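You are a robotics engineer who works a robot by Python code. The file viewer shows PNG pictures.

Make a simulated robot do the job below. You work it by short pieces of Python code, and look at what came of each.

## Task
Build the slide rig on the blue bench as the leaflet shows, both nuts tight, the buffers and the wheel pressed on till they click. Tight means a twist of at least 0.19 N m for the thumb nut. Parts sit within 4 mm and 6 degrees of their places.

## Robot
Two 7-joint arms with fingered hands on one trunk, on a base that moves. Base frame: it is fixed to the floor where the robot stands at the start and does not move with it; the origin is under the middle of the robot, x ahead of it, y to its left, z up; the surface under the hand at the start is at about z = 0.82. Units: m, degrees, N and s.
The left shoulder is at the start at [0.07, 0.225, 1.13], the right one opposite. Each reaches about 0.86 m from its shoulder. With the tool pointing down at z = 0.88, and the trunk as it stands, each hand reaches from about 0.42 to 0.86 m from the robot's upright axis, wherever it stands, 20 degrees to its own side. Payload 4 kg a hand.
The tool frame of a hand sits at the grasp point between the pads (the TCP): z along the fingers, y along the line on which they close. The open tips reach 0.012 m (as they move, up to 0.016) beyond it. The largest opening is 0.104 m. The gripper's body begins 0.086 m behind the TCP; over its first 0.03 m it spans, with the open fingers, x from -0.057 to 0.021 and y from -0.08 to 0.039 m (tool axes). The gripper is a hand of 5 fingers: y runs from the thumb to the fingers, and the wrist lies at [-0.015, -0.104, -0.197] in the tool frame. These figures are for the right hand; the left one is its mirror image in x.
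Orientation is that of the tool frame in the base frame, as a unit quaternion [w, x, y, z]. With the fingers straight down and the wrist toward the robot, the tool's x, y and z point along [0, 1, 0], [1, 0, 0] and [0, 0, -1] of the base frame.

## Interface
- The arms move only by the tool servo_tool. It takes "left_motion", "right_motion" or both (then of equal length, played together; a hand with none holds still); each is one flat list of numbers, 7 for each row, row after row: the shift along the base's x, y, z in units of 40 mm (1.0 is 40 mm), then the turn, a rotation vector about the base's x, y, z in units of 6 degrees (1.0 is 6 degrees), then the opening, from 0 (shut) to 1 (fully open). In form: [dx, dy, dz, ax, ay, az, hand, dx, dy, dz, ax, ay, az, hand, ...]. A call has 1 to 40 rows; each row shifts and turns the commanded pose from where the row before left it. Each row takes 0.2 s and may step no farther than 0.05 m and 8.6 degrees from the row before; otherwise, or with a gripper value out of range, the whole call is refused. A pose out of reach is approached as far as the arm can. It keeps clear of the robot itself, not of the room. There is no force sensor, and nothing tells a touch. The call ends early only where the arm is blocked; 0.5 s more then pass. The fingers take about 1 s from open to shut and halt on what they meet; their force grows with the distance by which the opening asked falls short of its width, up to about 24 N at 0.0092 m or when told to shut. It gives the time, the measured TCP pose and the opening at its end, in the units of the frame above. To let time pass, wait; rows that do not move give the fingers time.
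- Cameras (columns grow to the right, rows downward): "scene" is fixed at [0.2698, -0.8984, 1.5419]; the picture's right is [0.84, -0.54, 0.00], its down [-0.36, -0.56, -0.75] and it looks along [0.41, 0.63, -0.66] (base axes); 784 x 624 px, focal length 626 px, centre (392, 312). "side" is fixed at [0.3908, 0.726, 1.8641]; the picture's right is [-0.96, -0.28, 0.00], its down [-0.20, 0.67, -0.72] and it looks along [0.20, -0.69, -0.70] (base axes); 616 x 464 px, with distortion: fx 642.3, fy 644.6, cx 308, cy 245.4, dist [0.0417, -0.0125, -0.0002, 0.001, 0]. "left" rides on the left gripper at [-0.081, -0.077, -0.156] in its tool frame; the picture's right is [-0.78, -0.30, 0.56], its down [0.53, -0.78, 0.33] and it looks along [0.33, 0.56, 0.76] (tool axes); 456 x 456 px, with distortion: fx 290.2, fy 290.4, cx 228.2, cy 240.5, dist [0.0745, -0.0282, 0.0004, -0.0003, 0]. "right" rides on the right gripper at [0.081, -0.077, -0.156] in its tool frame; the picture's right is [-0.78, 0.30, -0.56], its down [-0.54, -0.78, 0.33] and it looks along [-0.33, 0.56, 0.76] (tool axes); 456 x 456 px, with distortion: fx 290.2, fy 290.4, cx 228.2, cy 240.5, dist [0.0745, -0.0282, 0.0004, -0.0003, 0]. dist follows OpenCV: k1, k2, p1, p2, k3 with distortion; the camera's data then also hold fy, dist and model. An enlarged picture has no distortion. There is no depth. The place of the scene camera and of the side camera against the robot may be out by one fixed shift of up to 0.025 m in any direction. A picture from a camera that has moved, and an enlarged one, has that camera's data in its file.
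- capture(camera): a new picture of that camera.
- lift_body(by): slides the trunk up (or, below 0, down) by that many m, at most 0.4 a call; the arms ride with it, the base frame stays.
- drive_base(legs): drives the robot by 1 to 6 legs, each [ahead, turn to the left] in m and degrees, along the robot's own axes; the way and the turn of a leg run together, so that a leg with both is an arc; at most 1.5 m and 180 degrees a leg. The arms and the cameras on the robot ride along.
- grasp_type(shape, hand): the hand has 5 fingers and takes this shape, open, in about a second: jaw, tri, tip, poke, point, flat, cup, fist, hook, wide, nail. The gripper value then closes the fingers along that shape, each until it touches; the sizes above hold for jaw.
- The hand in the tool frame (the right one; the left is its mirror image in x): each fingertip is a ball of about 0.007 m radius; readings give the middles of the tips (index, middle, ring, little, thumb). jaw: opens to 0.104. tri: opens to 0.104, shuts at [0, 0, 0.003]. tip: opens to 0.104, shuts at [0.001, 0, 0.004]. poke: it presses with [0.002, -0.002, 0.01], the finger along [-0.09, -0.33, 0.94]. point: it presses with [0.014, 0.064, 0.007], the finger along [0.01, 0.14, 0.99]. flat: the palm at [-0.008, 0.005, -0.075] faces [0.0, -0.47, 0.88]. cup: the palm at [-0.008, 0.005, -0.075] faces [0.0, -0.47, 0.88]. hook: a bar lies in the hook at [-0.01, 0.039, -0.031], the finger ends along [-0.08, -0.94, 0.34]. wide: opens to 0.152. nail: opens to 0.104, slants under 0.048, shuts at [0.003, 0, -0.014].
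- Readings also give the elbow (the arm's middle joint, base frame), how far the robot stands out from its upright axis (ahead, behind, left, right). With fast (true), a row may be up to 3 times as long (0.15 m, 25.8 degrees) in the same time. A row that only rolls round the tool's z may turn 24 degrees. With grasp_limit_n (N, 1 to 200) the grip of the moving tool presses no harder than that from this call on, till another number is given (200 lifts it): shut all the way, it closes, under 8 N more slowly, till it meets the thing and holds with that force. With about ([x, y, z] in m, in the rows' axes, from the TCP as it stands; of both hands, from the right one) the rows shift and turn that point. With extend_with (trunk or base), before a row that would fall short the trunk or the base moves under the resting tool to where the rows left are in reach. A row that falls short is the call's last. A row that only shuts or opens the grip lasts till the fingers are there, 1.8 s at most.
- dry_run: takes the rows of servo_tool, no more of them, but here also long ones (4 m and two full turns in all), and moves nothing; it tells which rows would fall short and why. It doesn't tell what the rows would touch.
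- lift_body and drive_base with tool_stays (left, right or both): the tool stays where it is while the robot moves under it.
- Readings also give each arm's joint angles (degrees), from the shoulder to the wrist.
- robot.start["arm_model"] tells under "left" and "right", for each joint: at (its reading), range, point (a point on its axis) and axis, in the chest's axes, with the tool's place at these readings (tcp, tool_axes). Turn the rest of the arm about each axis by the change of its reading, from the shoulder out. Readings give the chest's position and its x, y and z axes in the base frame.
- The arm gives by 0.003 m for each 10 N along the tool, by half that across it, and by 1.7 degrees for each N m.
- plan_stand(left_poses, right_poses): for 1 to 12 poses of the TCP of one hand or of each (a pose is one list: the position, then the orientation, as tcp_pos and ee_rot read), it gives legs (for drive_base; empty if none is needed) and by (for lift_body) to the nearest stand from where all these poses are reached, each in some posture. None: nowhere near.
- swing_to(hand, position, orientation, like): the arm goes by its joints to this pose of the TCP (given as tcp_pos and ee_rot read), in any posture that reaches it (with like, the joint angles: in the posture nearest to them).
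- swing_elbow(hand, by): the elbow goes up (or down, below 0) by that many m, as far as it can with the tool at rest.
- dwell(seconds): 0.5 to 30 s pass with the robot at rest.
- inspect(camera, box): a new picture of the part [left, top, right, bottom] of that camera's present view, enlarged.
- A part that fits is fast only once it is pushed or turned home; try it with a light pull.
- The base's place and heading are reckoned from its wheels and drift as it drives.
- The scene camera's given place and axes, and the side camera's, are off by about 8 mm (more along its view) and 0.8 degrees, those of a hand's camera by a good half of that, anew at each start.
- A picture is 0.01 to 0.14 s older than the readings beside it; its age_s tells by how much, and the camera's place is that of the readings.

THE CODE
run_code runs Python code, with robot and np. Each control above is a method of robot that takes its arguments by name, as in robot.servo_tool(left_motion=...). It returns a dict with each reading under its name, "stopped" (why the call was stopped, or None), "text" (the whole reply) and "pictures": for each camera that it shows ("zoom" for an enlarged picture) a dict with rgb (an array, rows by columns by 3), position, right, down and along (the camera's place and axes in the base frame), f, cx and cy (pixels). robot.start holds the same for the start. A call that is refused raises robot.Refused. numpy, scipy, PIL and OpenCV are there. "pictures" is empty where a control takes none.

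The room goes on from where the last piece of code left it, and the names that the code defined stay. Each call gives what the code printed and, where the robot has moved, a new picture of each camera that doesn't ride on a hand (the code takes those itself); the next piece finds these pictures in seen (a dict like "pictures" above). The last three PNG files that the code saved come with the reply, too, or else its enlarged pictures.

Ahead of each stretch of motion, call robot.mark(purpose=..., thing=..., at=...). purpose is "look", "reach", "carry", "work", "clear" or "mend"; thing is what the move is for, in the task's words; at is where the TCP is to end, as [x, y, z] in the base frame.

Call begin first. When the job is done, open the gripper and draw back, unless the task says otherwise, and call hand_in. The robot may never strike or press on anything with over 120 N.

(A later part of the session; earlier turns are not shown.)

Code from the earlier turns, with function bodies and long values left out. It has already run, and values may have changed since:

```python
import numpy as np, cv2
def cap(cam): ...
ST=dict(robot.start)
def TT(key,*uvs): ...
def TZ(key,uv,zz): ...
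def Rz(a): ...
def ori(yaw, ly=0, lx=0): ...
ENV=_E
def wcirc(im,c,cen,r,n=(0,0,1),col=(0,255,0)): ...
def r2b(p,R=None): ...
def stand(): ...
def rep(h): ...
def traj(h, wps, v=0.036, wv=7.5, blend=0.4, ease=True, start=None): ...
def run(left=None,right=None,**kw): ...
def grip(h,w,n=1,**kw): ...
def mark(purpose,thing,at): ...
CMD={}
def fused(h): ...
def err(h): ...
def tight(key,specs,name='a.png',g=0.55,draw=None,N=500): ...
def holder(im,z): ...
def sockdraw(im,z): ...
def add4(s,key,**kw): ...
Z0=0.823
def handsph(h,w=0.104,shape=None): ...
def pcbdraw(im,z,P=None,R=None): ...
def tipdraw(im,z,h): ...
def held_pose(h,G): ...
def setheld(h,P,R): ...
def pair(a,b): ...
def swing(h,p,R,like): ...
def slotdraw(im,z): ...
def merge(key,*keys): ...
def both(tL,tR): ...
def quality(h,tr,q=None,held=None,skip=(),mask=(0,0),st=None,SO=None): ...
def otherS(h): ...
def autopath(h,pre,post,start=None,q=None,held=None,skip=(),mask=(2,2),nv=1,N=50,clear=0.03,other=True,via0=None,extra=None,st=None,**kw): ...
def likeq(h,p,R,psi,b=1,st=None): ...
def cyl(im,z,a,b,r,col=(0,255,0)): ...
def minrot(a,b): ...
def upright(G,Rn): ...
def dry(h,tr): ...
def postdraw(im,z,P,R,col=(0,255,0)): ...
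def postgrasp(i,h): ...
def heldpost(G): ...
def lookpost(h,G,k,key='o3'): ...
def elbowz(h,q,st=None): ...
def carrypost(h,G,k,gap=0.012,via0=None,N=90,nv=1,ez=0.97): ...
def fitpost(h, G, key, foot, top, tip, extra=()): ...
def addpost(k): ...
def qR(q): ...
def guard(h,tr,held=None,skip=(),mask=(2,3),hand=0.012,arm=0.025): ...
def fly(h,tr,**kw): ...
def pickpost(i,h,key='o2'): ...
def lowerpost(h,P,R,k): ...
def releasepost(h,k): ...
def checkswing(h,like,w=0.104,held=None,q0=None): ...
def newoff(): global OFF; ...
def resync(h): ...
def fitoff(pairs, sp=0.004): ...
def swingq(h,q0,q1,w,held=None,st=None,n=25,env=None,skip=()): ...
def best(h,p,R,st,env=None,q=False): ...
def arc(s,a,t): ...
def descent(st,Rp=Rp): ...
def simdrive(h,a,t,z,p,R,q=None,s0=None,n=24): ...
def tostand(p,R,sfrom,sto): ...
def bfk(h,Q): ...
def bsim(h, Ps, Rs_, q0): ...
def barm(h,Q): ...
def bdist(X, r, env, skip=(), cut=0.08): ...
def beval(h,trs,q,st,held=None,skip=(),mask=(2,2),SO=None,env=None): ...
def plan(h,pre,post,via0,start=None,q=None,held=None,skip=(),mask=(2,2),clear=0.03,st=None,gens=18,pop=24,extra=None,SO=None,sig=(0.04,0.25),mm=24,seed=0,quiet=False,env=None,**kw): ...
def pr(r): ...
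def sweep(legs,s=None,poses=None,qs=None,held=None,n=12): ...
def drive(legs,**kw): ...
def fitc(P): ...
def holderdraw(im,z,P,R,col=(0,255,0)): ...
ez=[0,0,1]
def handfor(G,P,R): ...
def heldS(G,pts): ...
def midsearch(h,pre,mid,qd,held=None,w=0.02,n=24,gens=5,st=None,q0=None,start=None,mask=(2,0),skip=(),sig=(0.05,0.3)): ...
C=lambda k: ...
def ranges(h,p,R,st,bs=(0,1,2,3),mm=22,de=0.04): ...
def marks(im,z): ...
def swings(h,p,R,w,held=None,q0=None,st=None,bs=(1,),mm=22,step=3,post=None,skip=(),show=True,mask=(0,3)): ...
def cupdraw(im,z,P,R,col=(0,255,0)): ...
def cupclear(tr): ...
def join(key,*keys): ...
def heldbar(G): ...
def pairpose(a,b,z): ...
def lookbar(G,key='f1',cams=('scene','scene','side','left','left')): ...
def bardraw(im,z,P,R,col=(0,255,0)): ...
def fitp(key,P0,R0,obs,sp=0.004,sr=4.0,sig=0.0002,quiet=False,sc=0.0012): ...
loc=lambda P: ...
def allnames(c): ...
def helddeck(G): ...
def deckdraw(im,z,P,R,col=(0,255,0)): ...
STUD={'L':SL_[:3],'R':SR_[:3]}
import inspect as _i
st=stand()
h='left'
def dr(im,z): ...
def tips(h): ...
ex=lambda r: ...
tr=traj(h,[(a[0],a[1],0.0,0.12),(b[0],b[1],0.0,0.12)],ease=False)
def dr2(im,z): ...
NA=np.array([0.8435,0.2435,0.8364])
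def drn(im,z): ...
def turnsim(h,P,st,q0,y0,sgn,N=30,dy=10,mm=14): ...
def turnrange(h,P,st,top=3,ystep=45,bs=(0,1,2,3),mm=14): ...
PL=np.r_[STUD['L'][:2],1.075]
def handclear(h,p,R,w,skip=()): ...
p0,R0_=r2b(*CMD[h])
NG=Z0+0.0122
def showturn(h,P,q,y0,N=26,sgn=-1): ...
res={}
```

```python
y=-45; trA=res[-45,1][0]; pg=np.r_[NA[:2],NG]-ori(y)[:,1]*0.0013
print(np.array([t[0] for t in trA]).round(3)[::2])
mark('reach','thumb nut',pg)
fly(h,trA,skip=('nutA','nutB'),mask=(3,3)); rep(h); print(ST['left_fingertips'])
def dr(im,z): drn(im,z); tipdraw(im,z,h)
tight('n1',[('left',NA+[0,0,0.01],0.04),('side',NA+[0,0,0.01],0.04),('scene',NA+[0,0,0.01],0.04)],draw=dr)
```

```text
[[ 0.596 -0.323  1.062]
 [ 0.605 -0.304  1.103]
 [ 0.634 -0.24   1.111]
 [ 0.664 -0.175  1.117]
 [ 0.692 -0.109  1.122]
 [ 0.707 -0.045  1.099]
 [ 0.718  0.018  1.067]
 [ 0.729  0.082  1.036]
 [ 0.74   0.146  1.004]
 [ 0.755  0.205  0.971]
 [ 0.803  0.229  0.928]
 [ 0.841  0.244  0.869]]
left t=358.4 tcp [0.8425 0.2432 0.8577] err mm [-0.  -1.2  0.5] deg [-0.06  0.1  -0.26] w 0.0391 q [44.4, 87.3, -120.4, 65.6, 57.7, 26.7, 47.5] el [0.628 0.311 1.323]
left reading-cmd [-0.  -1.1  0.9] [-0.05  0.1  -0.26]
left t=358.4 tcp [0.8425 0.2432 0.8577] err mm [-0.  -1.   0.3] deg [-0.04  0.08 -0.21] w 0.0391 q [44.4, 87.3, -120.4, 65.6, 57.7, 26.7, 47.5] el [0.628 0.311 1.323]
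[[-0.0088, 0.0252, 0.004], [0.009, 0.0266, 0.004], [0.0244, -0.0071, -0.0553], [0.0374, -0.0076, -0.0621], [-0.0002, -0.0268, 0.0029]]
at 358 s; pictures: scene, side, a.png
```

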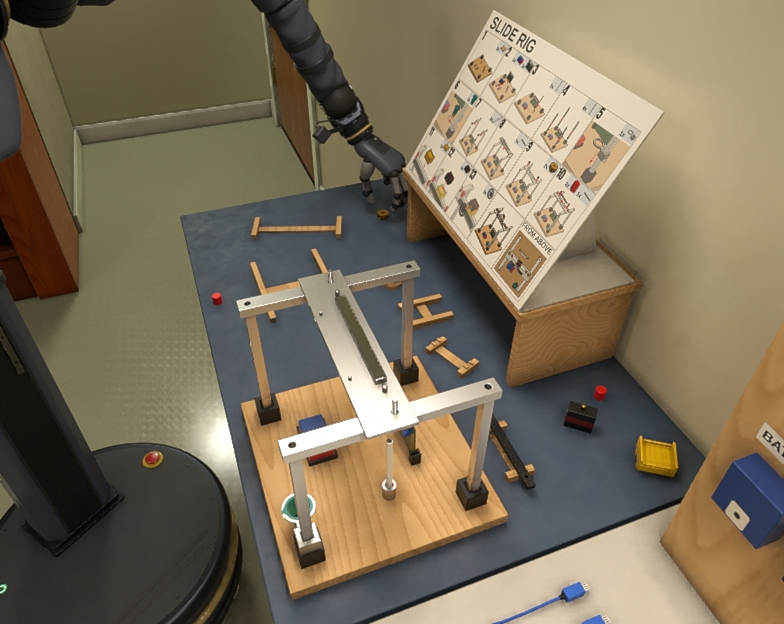

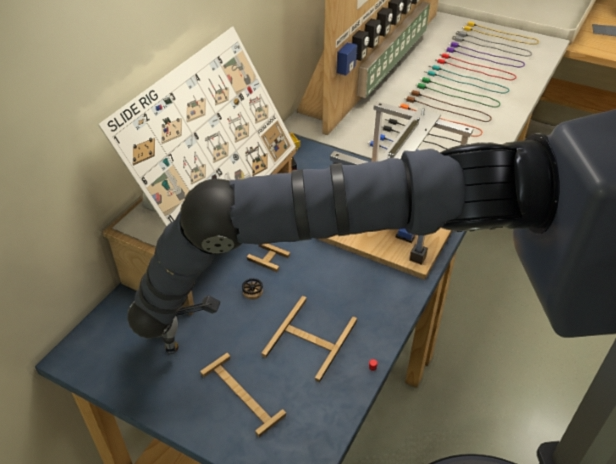

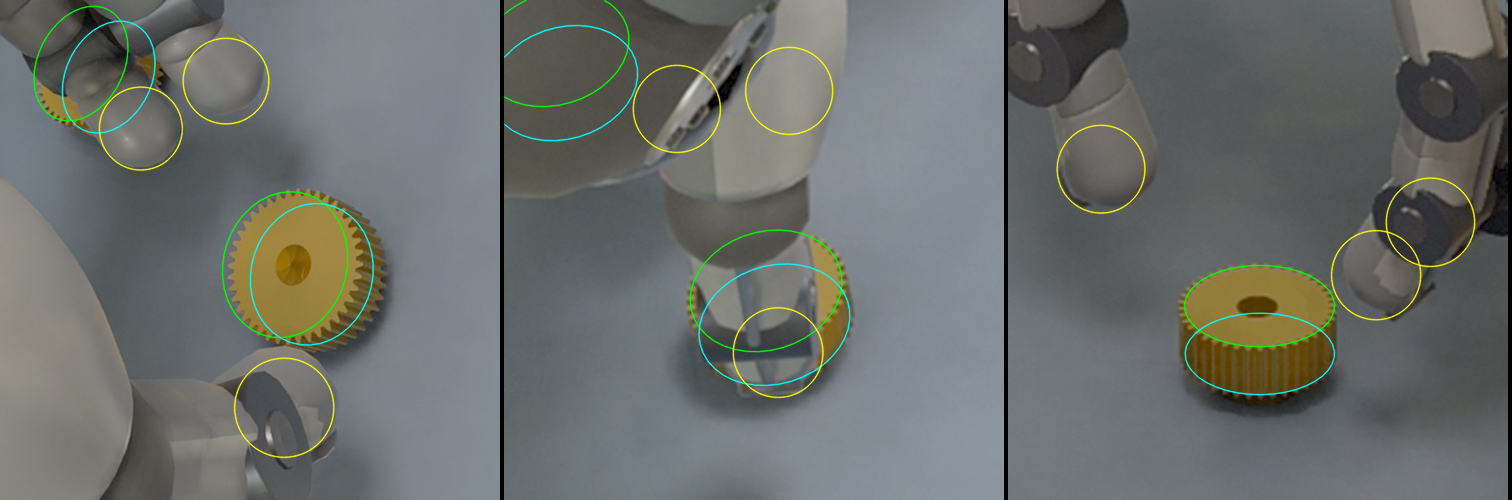

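```python
Pn=TZ('n1',(293,264),0.8364); print(Pn,(Pn-NA).round(4), (ori(y).T@(Pn-NA)).round(4))
print(TT('n1',(293,264),(1257,306)))
X=np.array([r2b(t) for t in tips(h)[[0,1,4]]]); print(X.round(4))
print('index',TT('n1',(224,79),(1436,221)) ,'thumb',TT('n1',(286,402),(752,352),(1106,165)),'middle',TT('n1',(141,126),(1382,274)))
```

```text
[0.8415 0.2431 0.8364] [-0.002  -0.0004  0.    ] [-0.0017 -0.0011  0.    ]
[0.8425 0.2431 0.8362 0.669 ]
[[0.8541 0.2192 0.8541]
 [0.8677 0.2307 0.854 ]
 [0.8236 0.2622 0.8552]]
index [0.8596 0.2195 0.8574 6.1278] thumb [0.8255 0.263  0.8545 2.0333] middle [0.8631 0.2297 0.851  5.5537]
at 358 s; pictures: none, as the robot has not moved
```

```python
NA2=np.array([0.8417,0.2430,0.8364]); NG=Z0+0.0118
pg=np.r_[NA2[:2],NG]-ori(y)[:,1]*0.0010
run(left=traj(h,[(pg,ori(y),0.036,0.35)])); err(h)
grip(h,0.0,grasp_limit_n=10); rep(h); err(h); print(ST['left_fingertips'])
def dr(im,z): drn(im,z); tipdraw(im,z,h)
tight('n2',[('left',NA,0.03),('side',NA,0.03),('scene',NA,0.03)],draw=dr)
```

```text
left t=359.5 tcp [0.8406 0.2418 0.8339] err mm [-0.4 -1.9 -0.9] deg [-0.2  -0.11 -0.15] w 0.0372 q [40.7, 83.0, -121.0, 61.7, 64.2, 29.3, 44.4] el [0.635 0.3   1.306]
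left reading-cmd (bench axes) [[-0.4, -1.9, -0.9], [-0.8, -0.3, 1.8], [0.5, -1.6, 0.5]] mean [-0.3 -1.3  0.5]
left t=360.8 tcp [0.8407 0.2419 0.8342] err mm [-0.3 -1.8 -0.6] deg [-0.2  -0.11 -0.15] w 0.0169 q [40.7, 83.1, -121.0, 61.8, 64.0, 29.3, 44.5] el [0.633 0.298 1.308]
left t=360.8 tcp [0.8407 0.2419 0.8342] err mm [-0.3 -1.8 -0.6] deg [-0.2  -0.11 -0.15] w 0.0169 q [40.7, 83.1, -121.0, 61.8, 64.0, 29.3, 44.5] el [0.633 0.298 1.308]
left reading-cmd (bench axes) [[-0.3, -1.8, -0.6], [-0.6, -0.1, 2.2], [-0.1, -1.2, 0.6]] mean [-0.3 -1.   0.7]
[[-0.009, 0.0129, 0.0043], [0.009, 0.0142, 0.0042], [0.0244, -0.0071, -0.0553], [0.0362, -0.008, -0.0619], [0.0003, -0.02, 0.0027]]
at 361 s; pictures: scene, side, a.png
```

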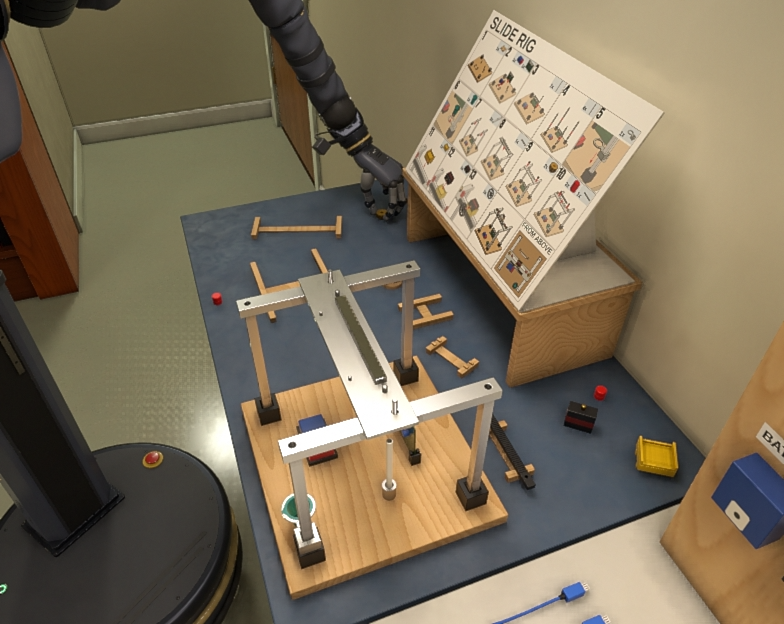

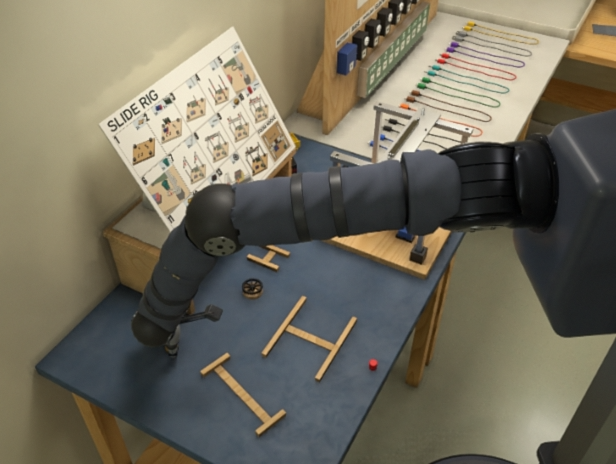

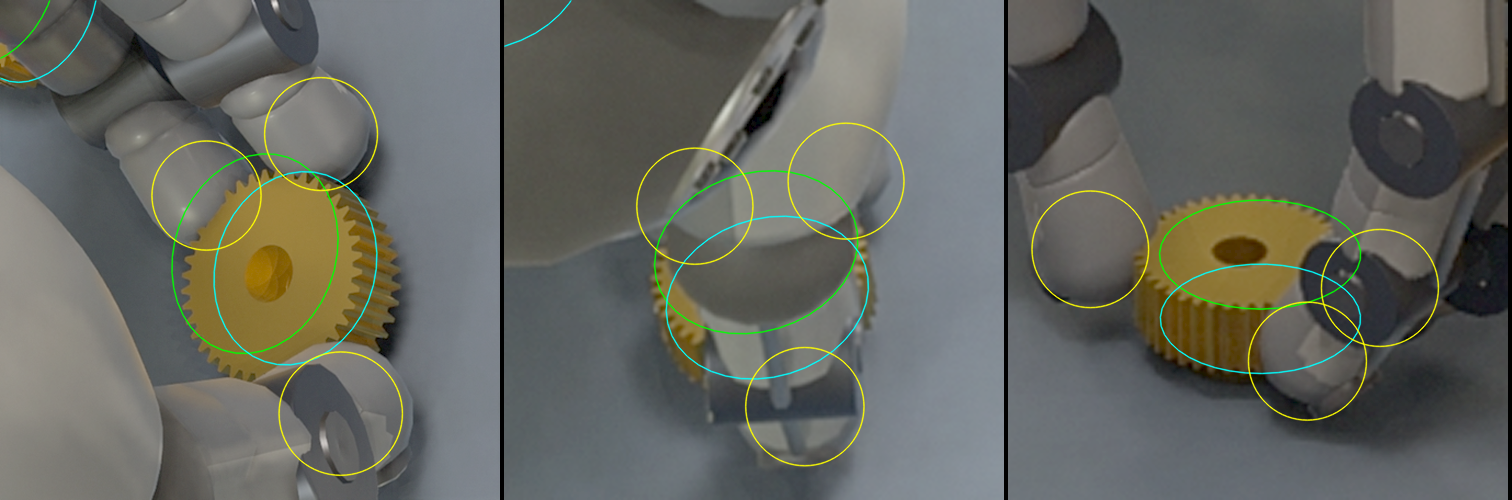

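```python
def nutdraw(im,z,P,R,col=(0,255,0)):
    n=R[:,2]; wcirc(im,z,P,0.0125,n,col); wcirc(im,z,P,0.0033,n,col); wcirc(im,z,P-n*0.0093,0.0125,n,(0,255,255)); wcirc(im,z,P-n*0.0134,0.008,n,(255,0,255))
Pn=TZ('n2',(268,273),0.8364); print(Pn, TT('n2',(268,273),(1240,250)))
G=setheld(h,np.array(Pn),np.eye(3)); print(G[0], G[1].T@-G[0])
ENV.pop('nutA')
p0,R0_=r2b(*CMD[h])
Y0=0
ps,Rs=handfor(G,np.r_[STUD['L'][:2],STUD['L'][2]+0.0134+0.007],Rz(Y0-y))
trB,qB=plan(h,[(p0+[0,0,0.05],R0_,0.0)],[(ps+[0,0,0.02],Rs,0.0),(ps,Rs,0.0,0.5)],[([0.74,0.1,1.03],ori(y)),([0.63,-0.13,1.14],ori(0))],skip=('nutB',),mask=(3,3),gens=30,mm=22,seed=1)
print(np.array([t[0] for t in trB]).round(3)[::2]); print(np.degrees(plan.last['Q'][::2]).round())
```

```text
[0.8402 0.2452 0.8364] [0.8412 0.2453 0.8359 0.5598]
[ 0.0008 -0.0015 -0.0016] [ 0.0005 -0.0017 -0.0016]
left plan cost 67 {'m': 22, 'mend': 22, 'hand': 31, 'arm': 80, 'body': 80, 'other': 1000, 'travel': 584, 'jump': 10, 'n': 22, 'e': 0} qend [ 103.   41. -118.  116.   62.  -93.  132.]
[[ 0.841  0.244  0.84 ]
 [ 0.829  0.236  0.892]
 [ 0.782  0.205  0.934]
 [ 0.734  0.172  0.975]
 [ 0.71   0.116  1.004]
 [ 0.698  0.049  1.027]
 [ 0.686 -0.017  1.051]
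 [ 0.674 -0.084  1.074]
 [ 0.662 -0.15   1.097]
 [ 0.634 -0.193  1.11 ]
 [ 0.608 -0.214  1.101]]
[[  41.   84. -121.   63.   63.   29.   44.]
 [  47.   95. -116.   76.   51.   20.   48.]
 [  56.  107. -115.   96.   57.    6.   38.]
 [  75.  119. -120.  112.   55.  -12.   35.]
 [  87.  121. -121.  123.   48.  -30.   48.]
 [  96.  113. -122.  129.   44.  -47.   67.]
 [ 101.  100. -122.  130.   46.  -59.   85.]
 [ 104.   85. -121.  128.   52.  -67.  102.]
 [ 105.   71. -117.  122.   60.  -72.  115.]
 [ 106.   55. -116.  120.   62.  -83.  126.]
 [ 104.   42. -118.  116.   63.  -93.  132.]]
at 361 s; pictures: none, as the robot has not moved
```

```python
mark('carry','thumb nut',ps)
fly(h,trB,skip=('nutB',),mask=(3,3)); print(ST['left_fingertips'])
Ph,Rh=held_pose(h,G); SL=np.array(STUD['L'])
def studdraw(im,z,S): wcirc(im,z,S,0.002,ez,(255,0,0)); wcirc(im,z,S-[0,0,0.018],0.003,ez,(255,0,0))
def dr(im,z): nutdraw(im,z,Ph,Rh); studdraw(im,z,SL)
tight('n3',[(c_,SL+[0,0,0.006],0.028) for c_ in ('left','side','scene','right')],draw=dr,N=490)
```

```text
left t=365.6 tcp [ 0.6078 -0.2141  1.0952] err mm [ 1.2  0.2 -0.4] deg [-0.07 -0.09 -0.07] w 0.0161 q [101.5, 41.9, -115.5, 115.8, 61.4, -94.4, 131.3] el [0.666 0.045 1.397]
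left reading-cmd [ 0.7 -0.3 -0.5] [-0.07 -0.09 -0.07]
[[-0.0096, 0.0112, 0.0036], [0.009, 0.0142, 0.0042], [0.0253, -0.0041, -0.0659], [0.0373, -0.0063, -0.0716], [-0.0002, -0.02, 0.0029]]
at 366 s; pictures: scene, side, a.png
```

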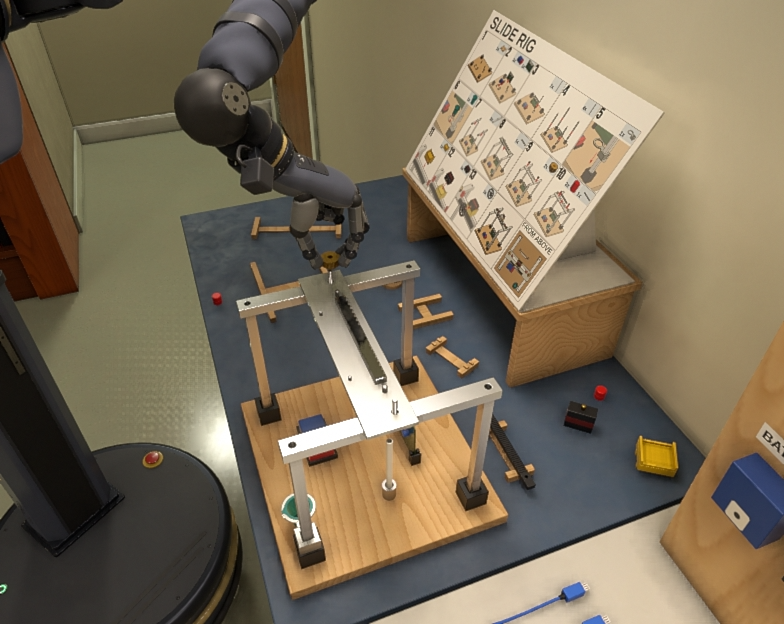

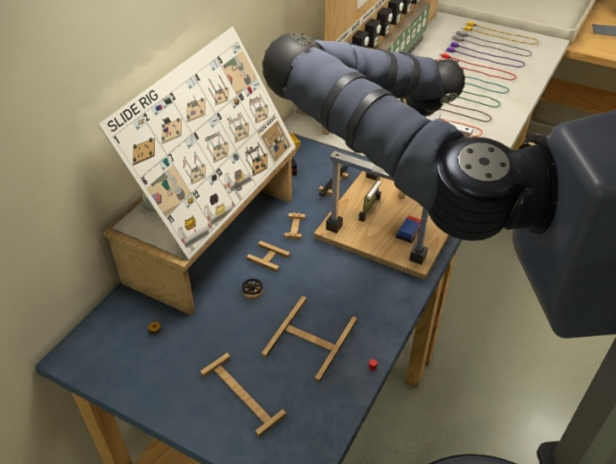

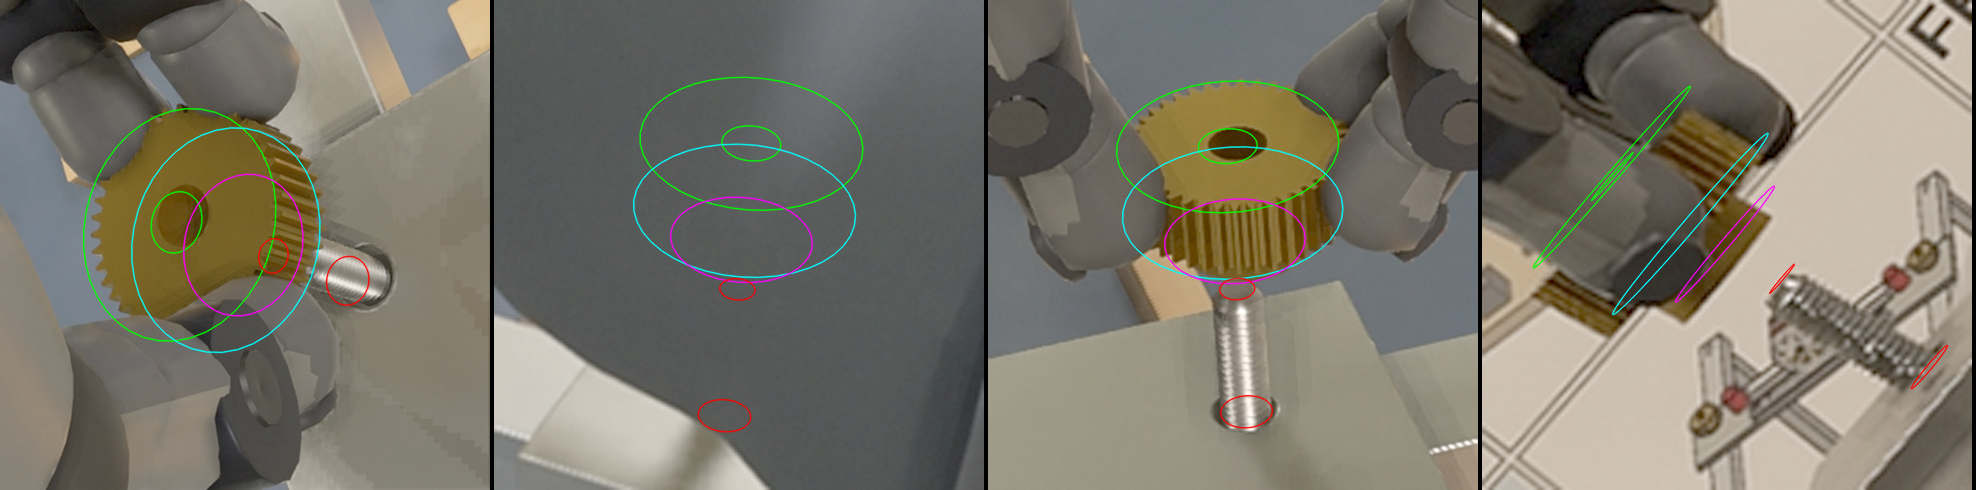

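```python
SL=np.array(STUD['L']); 
obs=[('p',[0,0,0],(183,215),(1237,144)),('p',[0,0,-0.0134],(1726,269.5)),('k',SL,(1783,287)),('k',SL-[0,0,0.018],(364,275)),('k',SL-[0,0,0.018],(1244,410))]
Pn,Rn=fitp('n3',Ph,Rh,obs,sp=0.003,sr=1.5,sc=0.002)
print((Pn-SL).round(4))
```

```text
fit [ 0.6066 -0.2119  1.0957] d mm [ 1.6  1.9 -1.4] deg [ 0.2 -0.   0. ] sd [0.2 0.3 0.2] [1.2 1.5 1.5] cams [ 0.3  2.   0.6  0.3 -0.7  0.6] 
  res [ 0.1 -0.   0.  -0.1  0.1 -0.1 -0.  -0.   0.  -0.   0.1 -0.  -0.1 -0.  -0.   0.2  0.1  0.2]
[0.0017 0.0019 0.0189]
at 366 s; pictures: none, as the robot has not moved
```

```python
G=setheld(h,Pn,np.eye(3))
a=handfor(G,SL+[0,0,0.0134+0.002],np.eye(3)); b=handfor(G,SL+[0,0,0.0134-0.003],np.eye(3))
run(left=traj(h,[(a[0],a[1],0.0,0.1)],ease=False)+traj(h,[(a[0],a[1],0.0,0.1)],ease=False,start=(a[0]+[0,0,0.0001],a[1],0.0))+traj(h,[(b[0],b[1],0.0,0.07)],ease=False,start=(a[0],a[1],0.0))); err(h); print(ST['left_fingertips'])
Ph,Rh=held_pose(h,G)
tight('n4',[(c_,SL+[0,0,0.0],0.025) for c_ in ('left','scene','right')],draw=dr,N=600)
```

```text
left t=367.7 tcp [ 0.6048 -0.2169  1.0888] err mm [-0.3 -0.7  1.8] deg [-0.06 -0.07 -0.06] w 0.0153 q [100.5, 41.2, -115.5, 115.3, 60.8, -94.1, 131.9] el [0.663 0.04  1.395]
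left reading-cmd (bench axes) [[-0.3, -0.7, 1.8], [-0.9, -1.5, 2.5], [-1.0, -1.0, 1.8]] mean [-0.7 -1.1  2. ]
[[-0.0096, 0.0112, 0.0036], [0.009, 0.0128, 0.0043], [0.0253, -0.0041, -0.0659], [0.0373, -0.0063, -0.0716], [-0.0002, -0.02, 0.0029]]
at 368 s; pictures: scene, side, a.png
```

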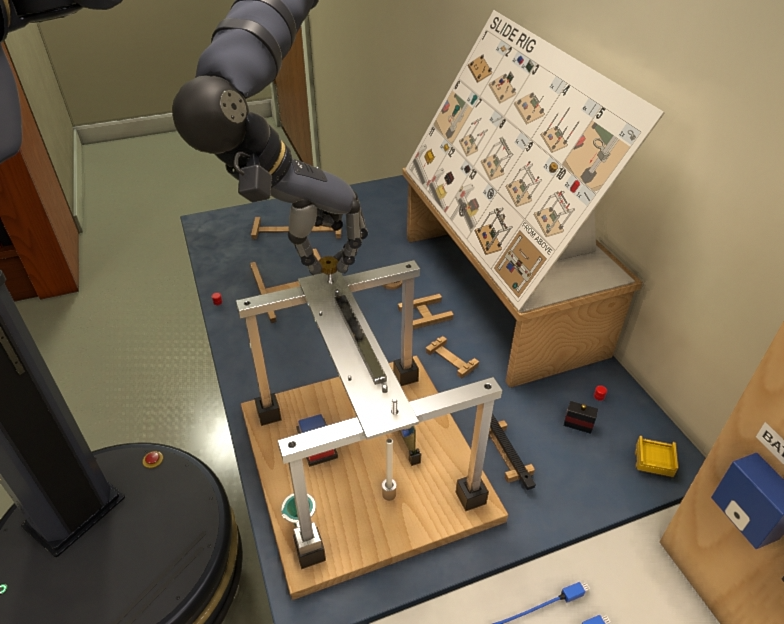

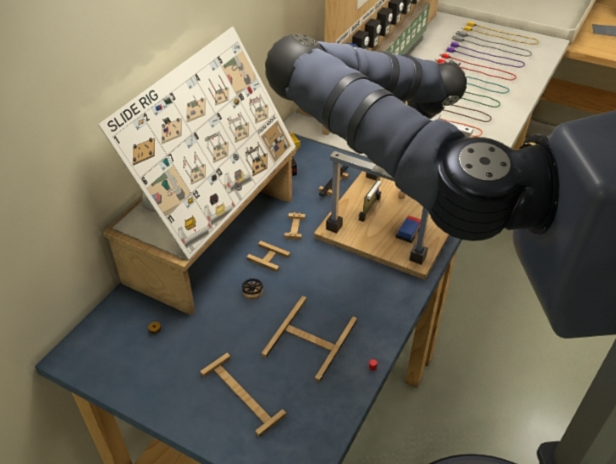

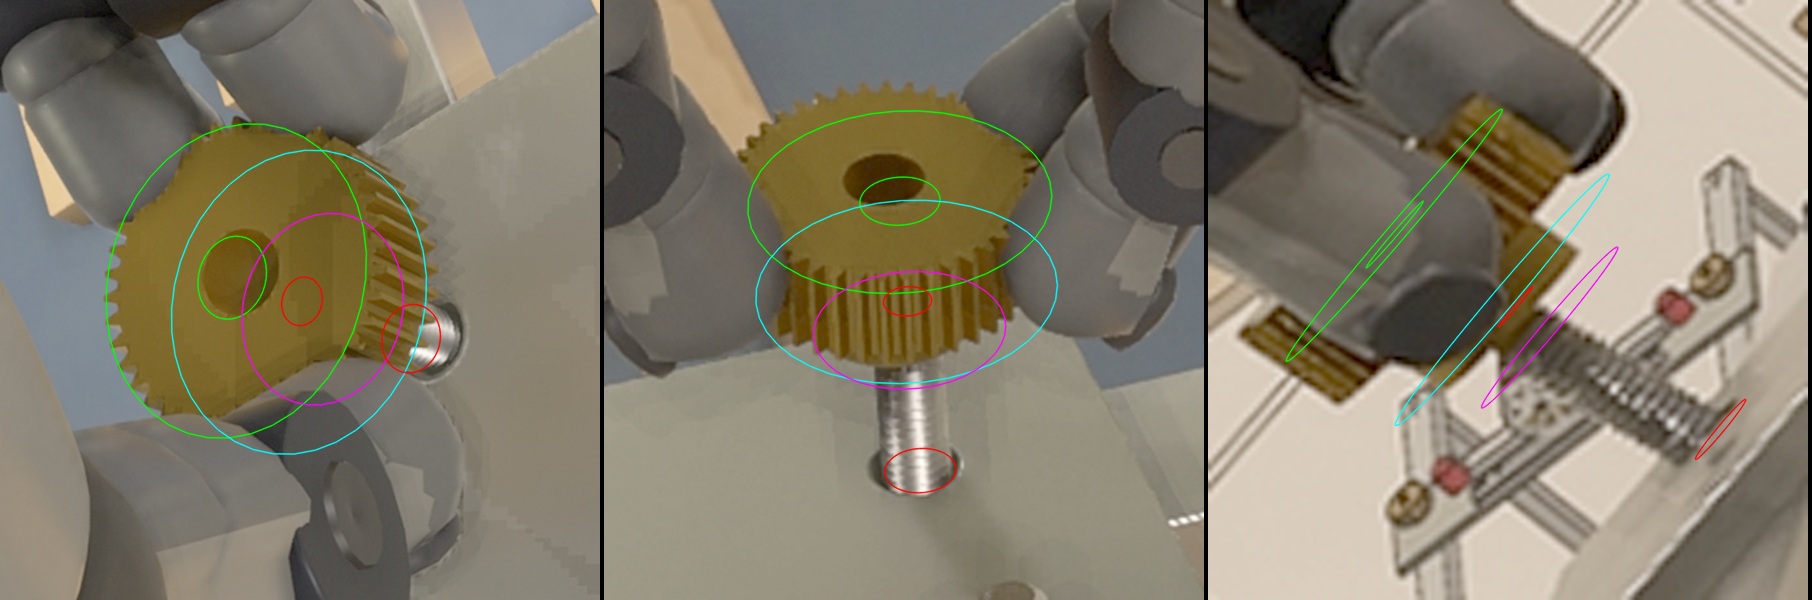

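```python
obs=[('p',[0,0,0],(240,271),(884,179)),('p',[0,0,-0.0134],(1520,313)),('k',SL-[0,0,0.018],(1708,433)),('k',SL-[0,0,0.018],(430,338)),('k',SL-[0,0,0.018],(917,470))]
Pn,Rn=fitp('n4',Ph,Rh,obs,sp=0.003,sr=1.5,sc=0.002)
print((Pn-SL).round(4))
print(TZ('n4',(917,470),1.0586)-SL)
```

```text
fit [ 0.604  -0.2141  1.0896] d mm [-0.9 -0.3  2.4] deg [-1.1 -0.   0. ] sd [0.2 0.3 0.2] [1.2 1.5 1.5] cams [ 0.7  1.9 -0.2 -1.6 -1.  -0.1] 
  res [-0.1 -0.3 -0.2  0.2  0.1  0.3 -0.1  0.2 -0.1  0.1 -0.2  0.1  0.1  0.3  0.1  0.1  0.1  0.2]
[-0.0009 -0.0003  0.0128]
[-0.0002  0.0003 -0.0182]
at 368 s; pictures: none, as the robot has not moved
```

```python
pc,Rc=r2b(*CMD[h]); pc=pc+[0.0007,0.0006,0]
NT=np.array([0.0008,-0.0012,0.0])   # nut axis in the tool frame
AX=pc+Rc@NT; yaw0=float(np.degrees(np.arctan2(Rc[1,1],Rc[0,1]))); print(AX,yaw0,Rc.round(3))
def rollrows(AX,y0,y1,z0,z1,w,step=12):
    n=max(1,int(np.ceil(abs(y1-y0)/step))); o=[]
    for k in range(1,n+1):
        yy=y0+(y1-y0)*k/n; R=ori(yy); p=np.array(AX)-R@NT; p[2]=z0+(z1-z0)*k/n; o.append((p,R,w))
    return o
print(tr[0] if False else '', type(trB[0]), len(trB[0]))
tr=[(pc,Rc,0.0)]+rollrows(AX,yaw0,-96,pc[2],pc[2]-0.0003,0.0,step=8)
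print(dry(h,tr))
```

```text
[ 0.6045 -0.2148  1.087 ] -0.014175956574319196 [[ 0.  1.  0.]
 [ 1. -0. -0.]
 [-0.  0. -1.]]
 <class 'tuple'> 3
None
at 368 s; pictures: scene, side
```

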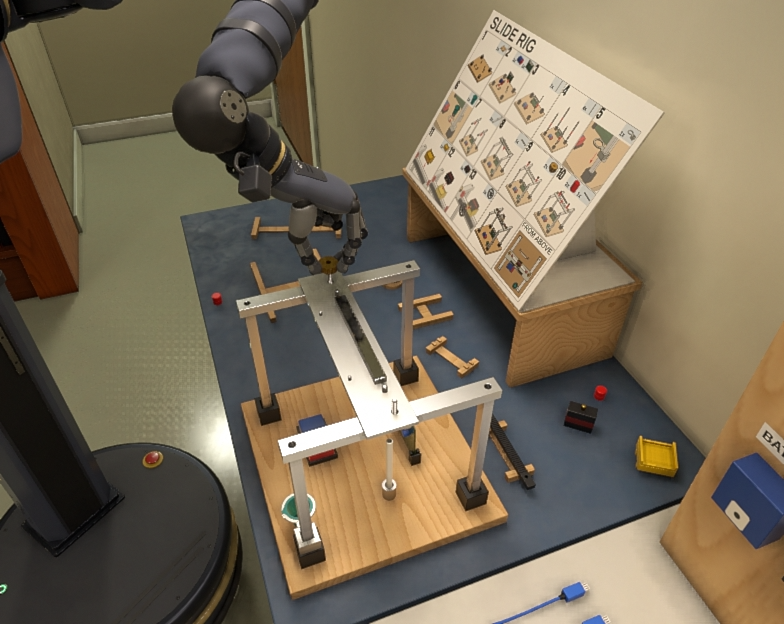

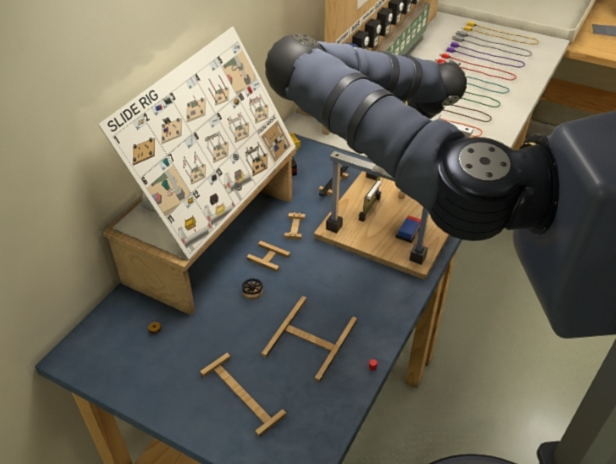

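```python
mark('work','thumb nut',pc)
run(left=tr); err(h); print(ST['left_fingertips'])
def nutlook(key,S,cams=('left','scene','right'),ztop=None,half=0.025,N=600):
    Pq=np.r_[S[:2],ztop if ztop else r2b(*CMD[h])[0][2]+0.0016]
    tight(key,[(c_,np.r_[S[:2],Pq[2]-0.012],half) for c_ in cams],draw=lambda im,z:(nutdraw(im,z,Pq,np.eye(3)),studdraw(im,z,np.array(S))),N=N)
nutlook('n5',SL,ztop=1.0896)
```

```text
left t=370.9 tcp [ 0.6039 -0.2164  1.0874] err mm [ 0.3 -0.4  0.7] deg [-0.21 -0.24 -0.17] w 0.0150 q [105.9, 64.6, -122.9, 114.1, 80.8, -33.7, 12.1] el [0.673 0.176 1.388]
left reading-cmd (bench axes) [[0.3, -0.4, 0.7], [-0.8, -0.9, -1.0], [-0.4, -1.0, -0.3]] mean [-0.3 -0.8 -0.2]
[[-0.0096, 0.0112, 0.0036], [0.0084, 0.0145, 0.0033], [0.0253, -0.0041, -0.0659], [0.0373, -0.0063, -0.0716], [-0.0002, -0.02, 0.0029]]
at 371 s; pictures: scene, side, a.png
```

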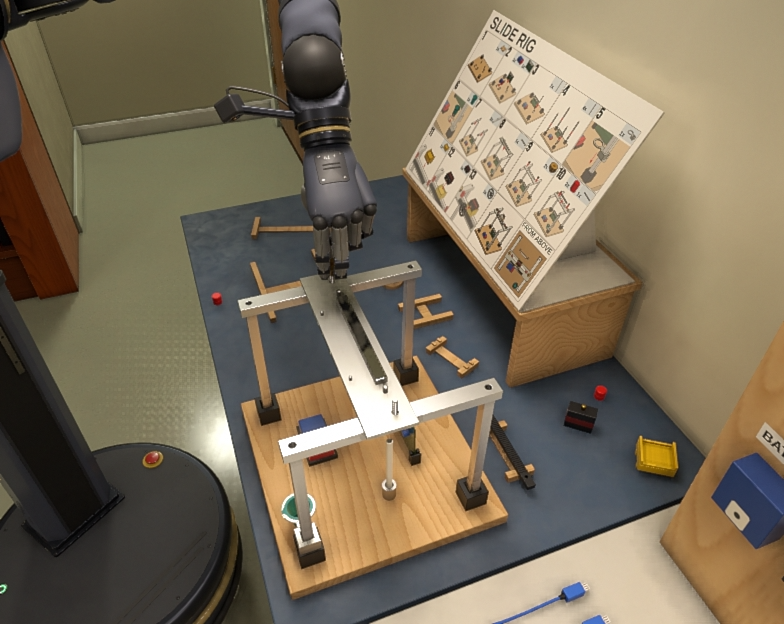

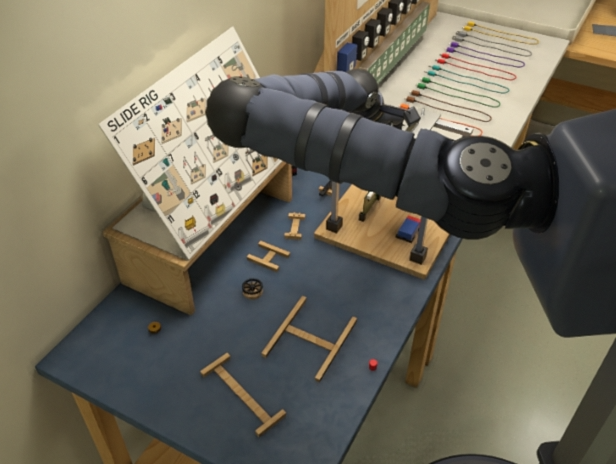

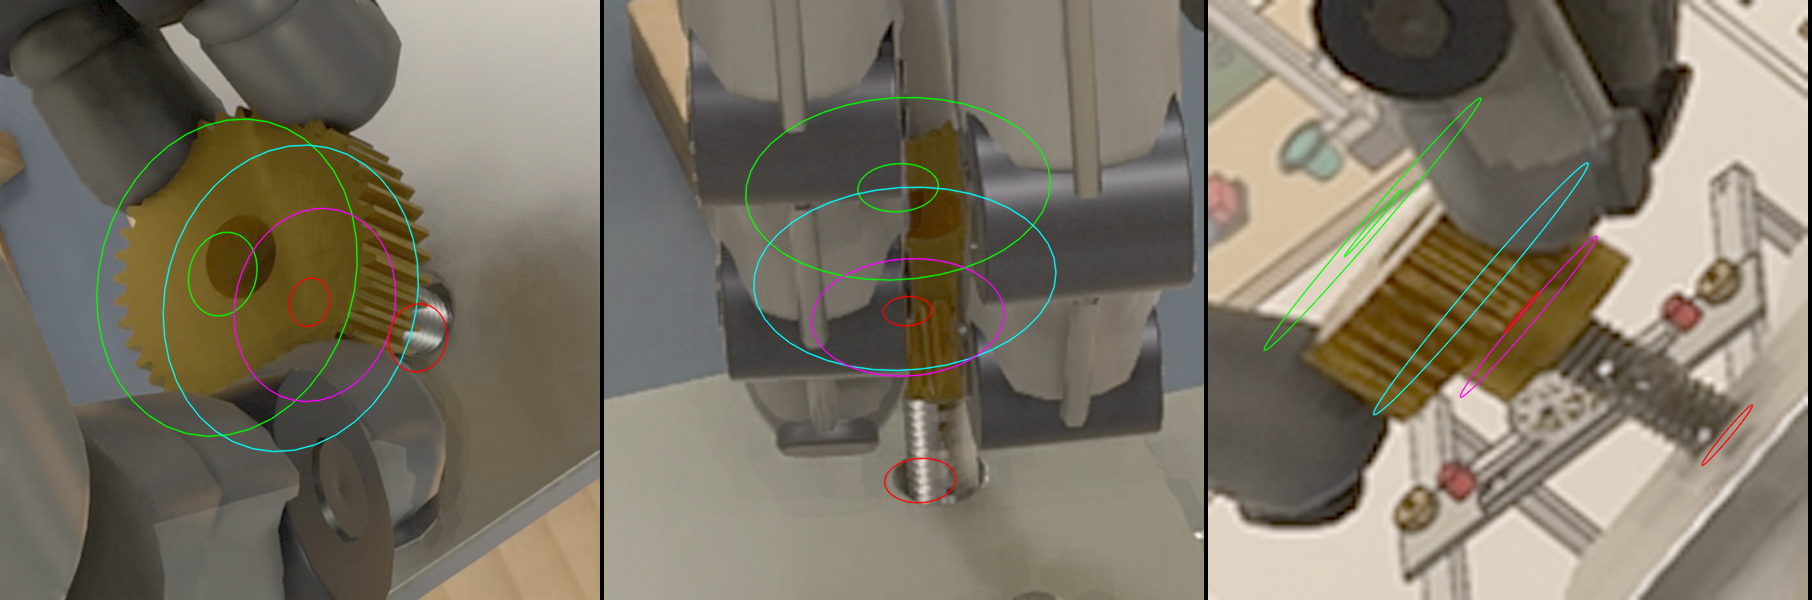

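```python
pc,Rc=r2b(*CMD[h]); pc=pc+[-0.0012,0,-0.003]; AX[0]-=0.0012
run(left=traj(h,[(pc,Rc,0.0,0.05)],ease=False)); err(h)
nutlook('n6',SL,ztop=1.0896)
```

```text
left t=371.9 tcp [ 0.6027 -0.2171  1.0838] err mm [ 0.2 -1.1  0.1] deg [-0.1  -0.24 -0.17] w 0.0150 q [105.4, 64.5, -122.9, 114.2, 79.9, -33.4, 12.9] el [0.679 0.174 1.384]
left reading-cmd (bench axes) [[0.2, -1.2, 0.1], [-0.3, -0.2, -1.2], [-0.2, -1.1, -0.6]] mean [-0.1 -0.8 -0.5]
at 372 s; pictures: scene, side, a.png
```

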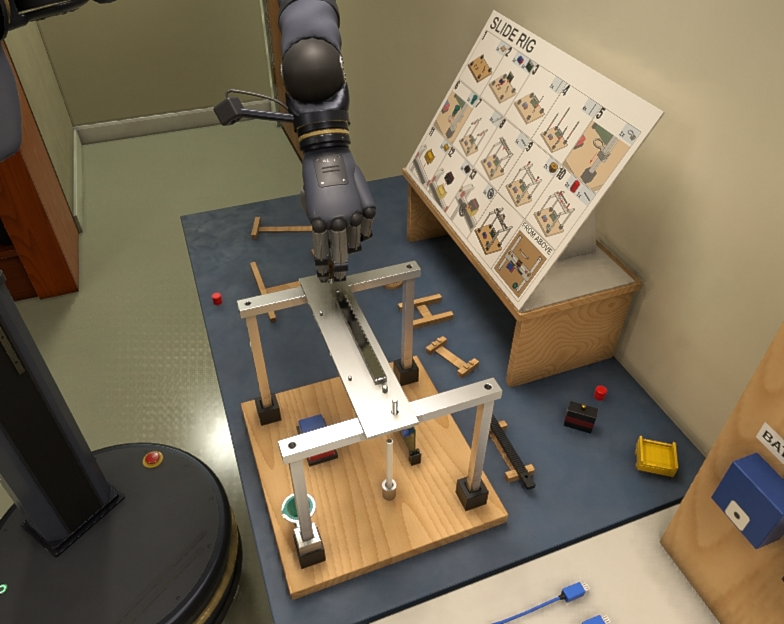

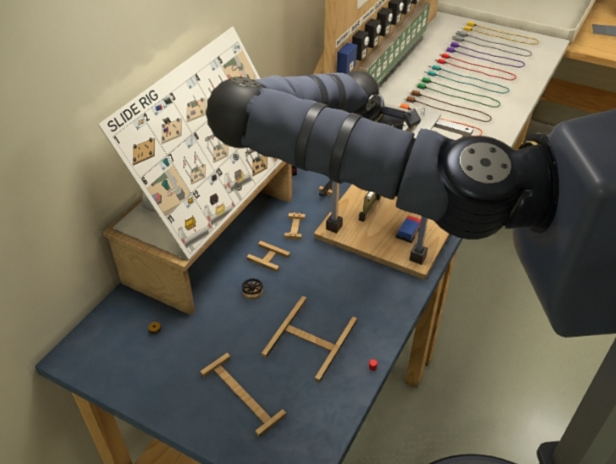

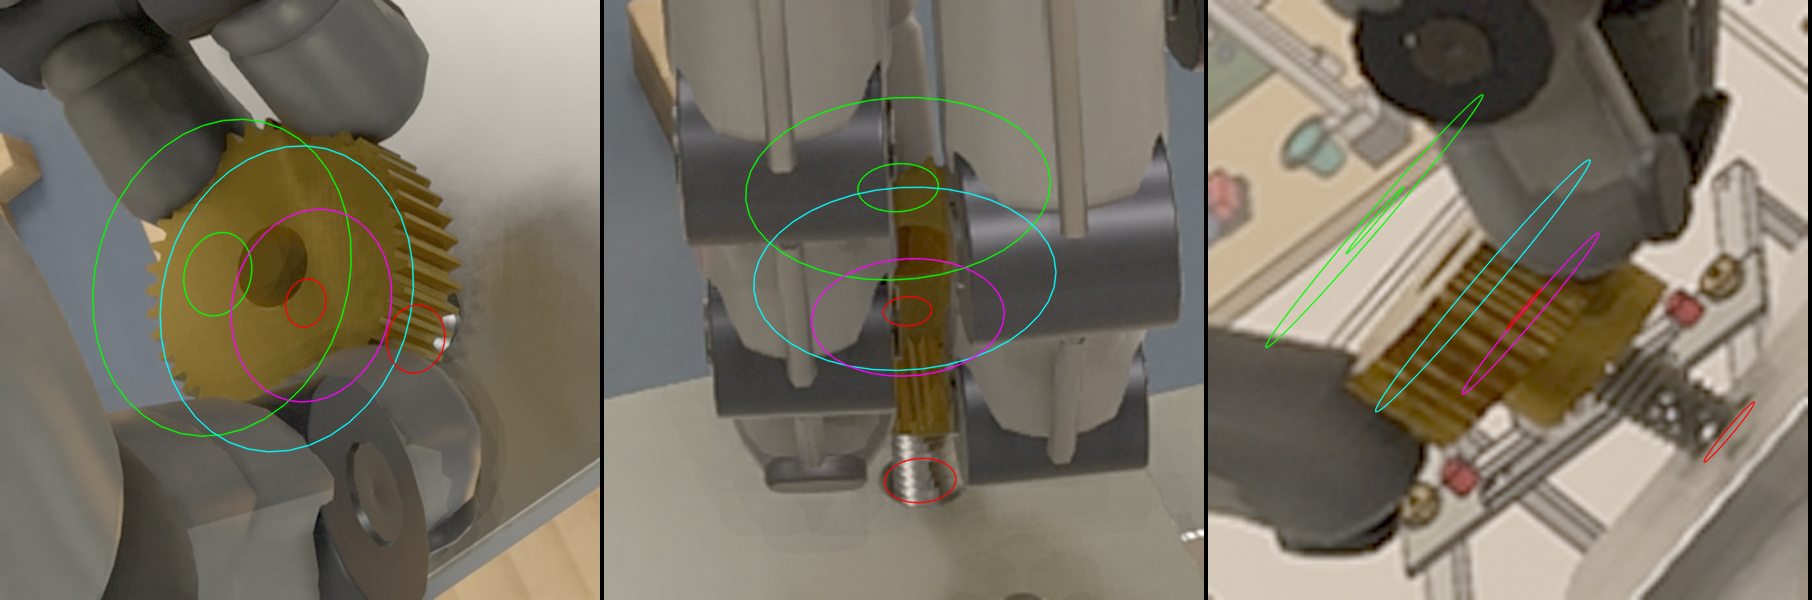

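```python
def zerr(h):
    e,R=fused(h); return float((e-CMD[h][0]).mean(0)[2]*1000)
for k in range(4):
    pc,Rc=r2b(*CMD[h]); pc=pc+[0,0,-0.003]
    run(left=traj(h,[(pc,Rc,0.0,0.08)],ease=False)); ze=zerr(h); print('zerr',round(ze,1),'z',pc[2].round(4))
    if ze>0.7: break
err(h)
nutlook('n7',SL,ztop=pc[2]+0.0016+ze/1000)
```

```text
left t=372.8 tcp [ 0.6017 -0.2162  1.0815] err mm [-0.7 -0.2  0.8] deg [-0.1  -0.24 -0.17] w 0.0149 q [105.1, 64.4, -123.0, 114.2, 79.3, -33.2, 13.3] el [0.677 0.176 1.386]
zerr 0.5 z 1.0807
left t=373.7 tcp [ 0.6013 -0.2177  1.0775] err mm [-1.1 -1.8 -0.2] deg [-0.1  -0.24 -0.17] w 0.0149 q [104.5, 64.2, -123.1, 114.0, 78.9, -32.7, 13.5] el [0.676 0.169 1.384]
zerr -0.8 z 1.0777
left t=374.6 tcp [ 0.6023 -0.2163  1.0766] err mm [-0.2 -0.3  1.9] deg [-0.21 -0.24 -0.17] w 0.0152 q [104.3, 64.2, -123.0, 113.9, 78.6, -32.5, 13.6] el [0.678 0.174 1.383]
zerr 1.5 z 1.0747
left reading-cmd (bench axes) [[-0.2, -0.3, 1.9], [-0.7, -1.4, 1.4], [-1.0, -1.3, 1.3]] mean [-0.6 -1.   1.5]
at 375 s; pictures: scene, side, a.png
```

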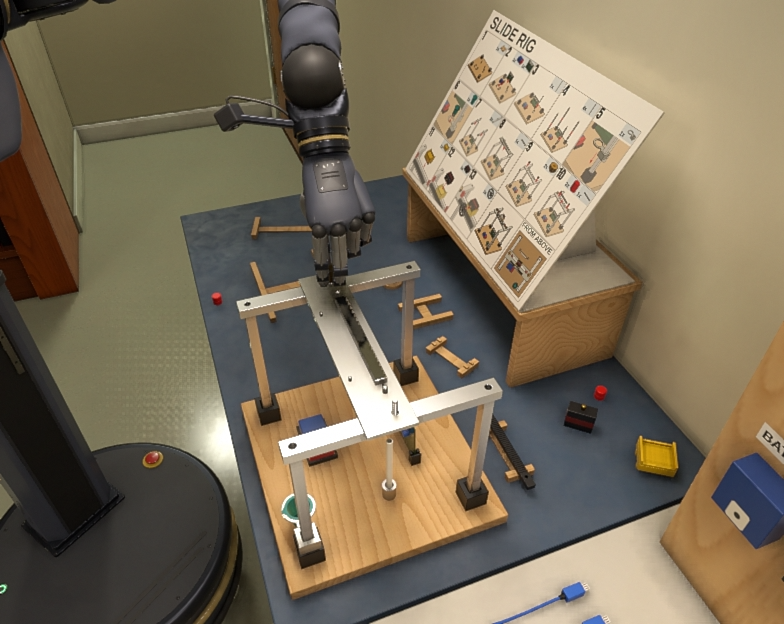

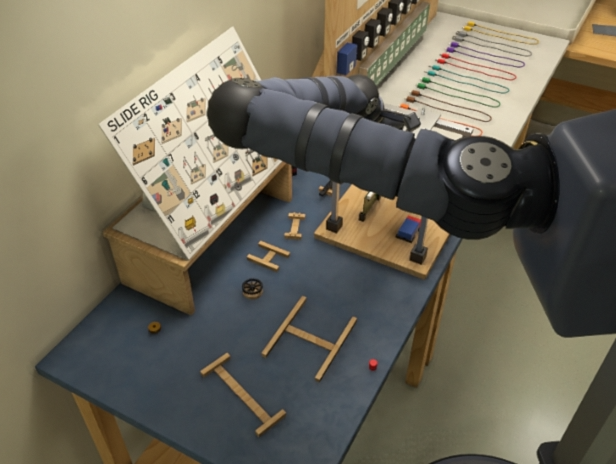

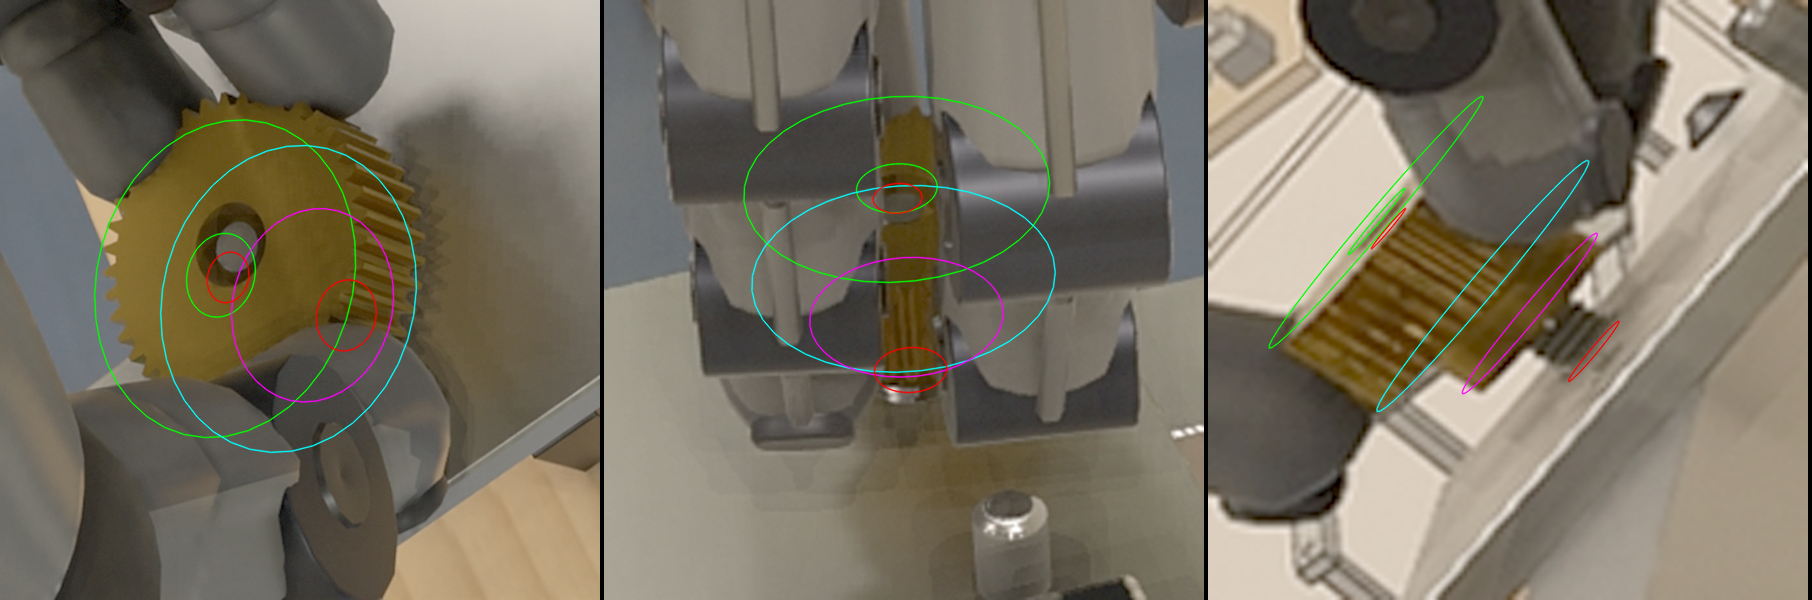

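```python
pc,Rc=r2b(*CMD[h]); AX=pc+Rc@NT
tr=rollrows(AX,-96,-216,pc[2],pc[2]-0.0003,0.0,step=12)
print(dry(h,tr))
r=beval(h,[tr],np.radians(ST['left_joint angles']),st,skip=('deck','studL','barL','rail'))[0]; pr(r); print(r['mv'].round())
c0=cap('left')
try:
    run(left=tr)
except robot.Refused as e:
    print('refused',e); tr=rollrows(AX,-96,-216,pc[2],pc[2]-0.0003,0.0,step=8.3); run(left=tr)
err(h); print(ST['left_fingertips'])
nutlook('n8',SL,ztop=1.0762)
```

```text
None
{'m': 18, 'mend': 18, 'hand': 71, 'arm': 80, 'body': 80, 'other': 1000, 'travel': 367, 'jump': 28, 'n': 10, 'e': 0} [  91.   37. -108.   72.  125.  -97. -129.]
[24. 29. 34. 37. 34. 33. 33. 29. 23. 18.]
left t=377.1 tcp [ 0.6021 -0.2149  1.0766] err mm [-0.8 -1.4  2.2] deg [ 0.19  0.13 -0.09] w 0.0165 q [91.2, 36.4, -107.7, 71.4, 125.9, -97.7, -128.8] el [0.652 0.011 1.353]
left reading-cmd (bench axes) [[-0.8, -1.4, 2.2], [-1.3, 0.0, 1.1], [-0.6, -0.4, 1.0]] mean [-0.9 -0.6  1.4]
[[-0.0091, 0.0114, 0.0037], [0.0091, 0.0134, 0.0043], [0.0253, -0.0041, -0.0659], [0.0373, -0.0063, -0.0716], [-0.001, -0.0185, 0.0021]]
at 377 s; pictures: scene, side, a.png
```

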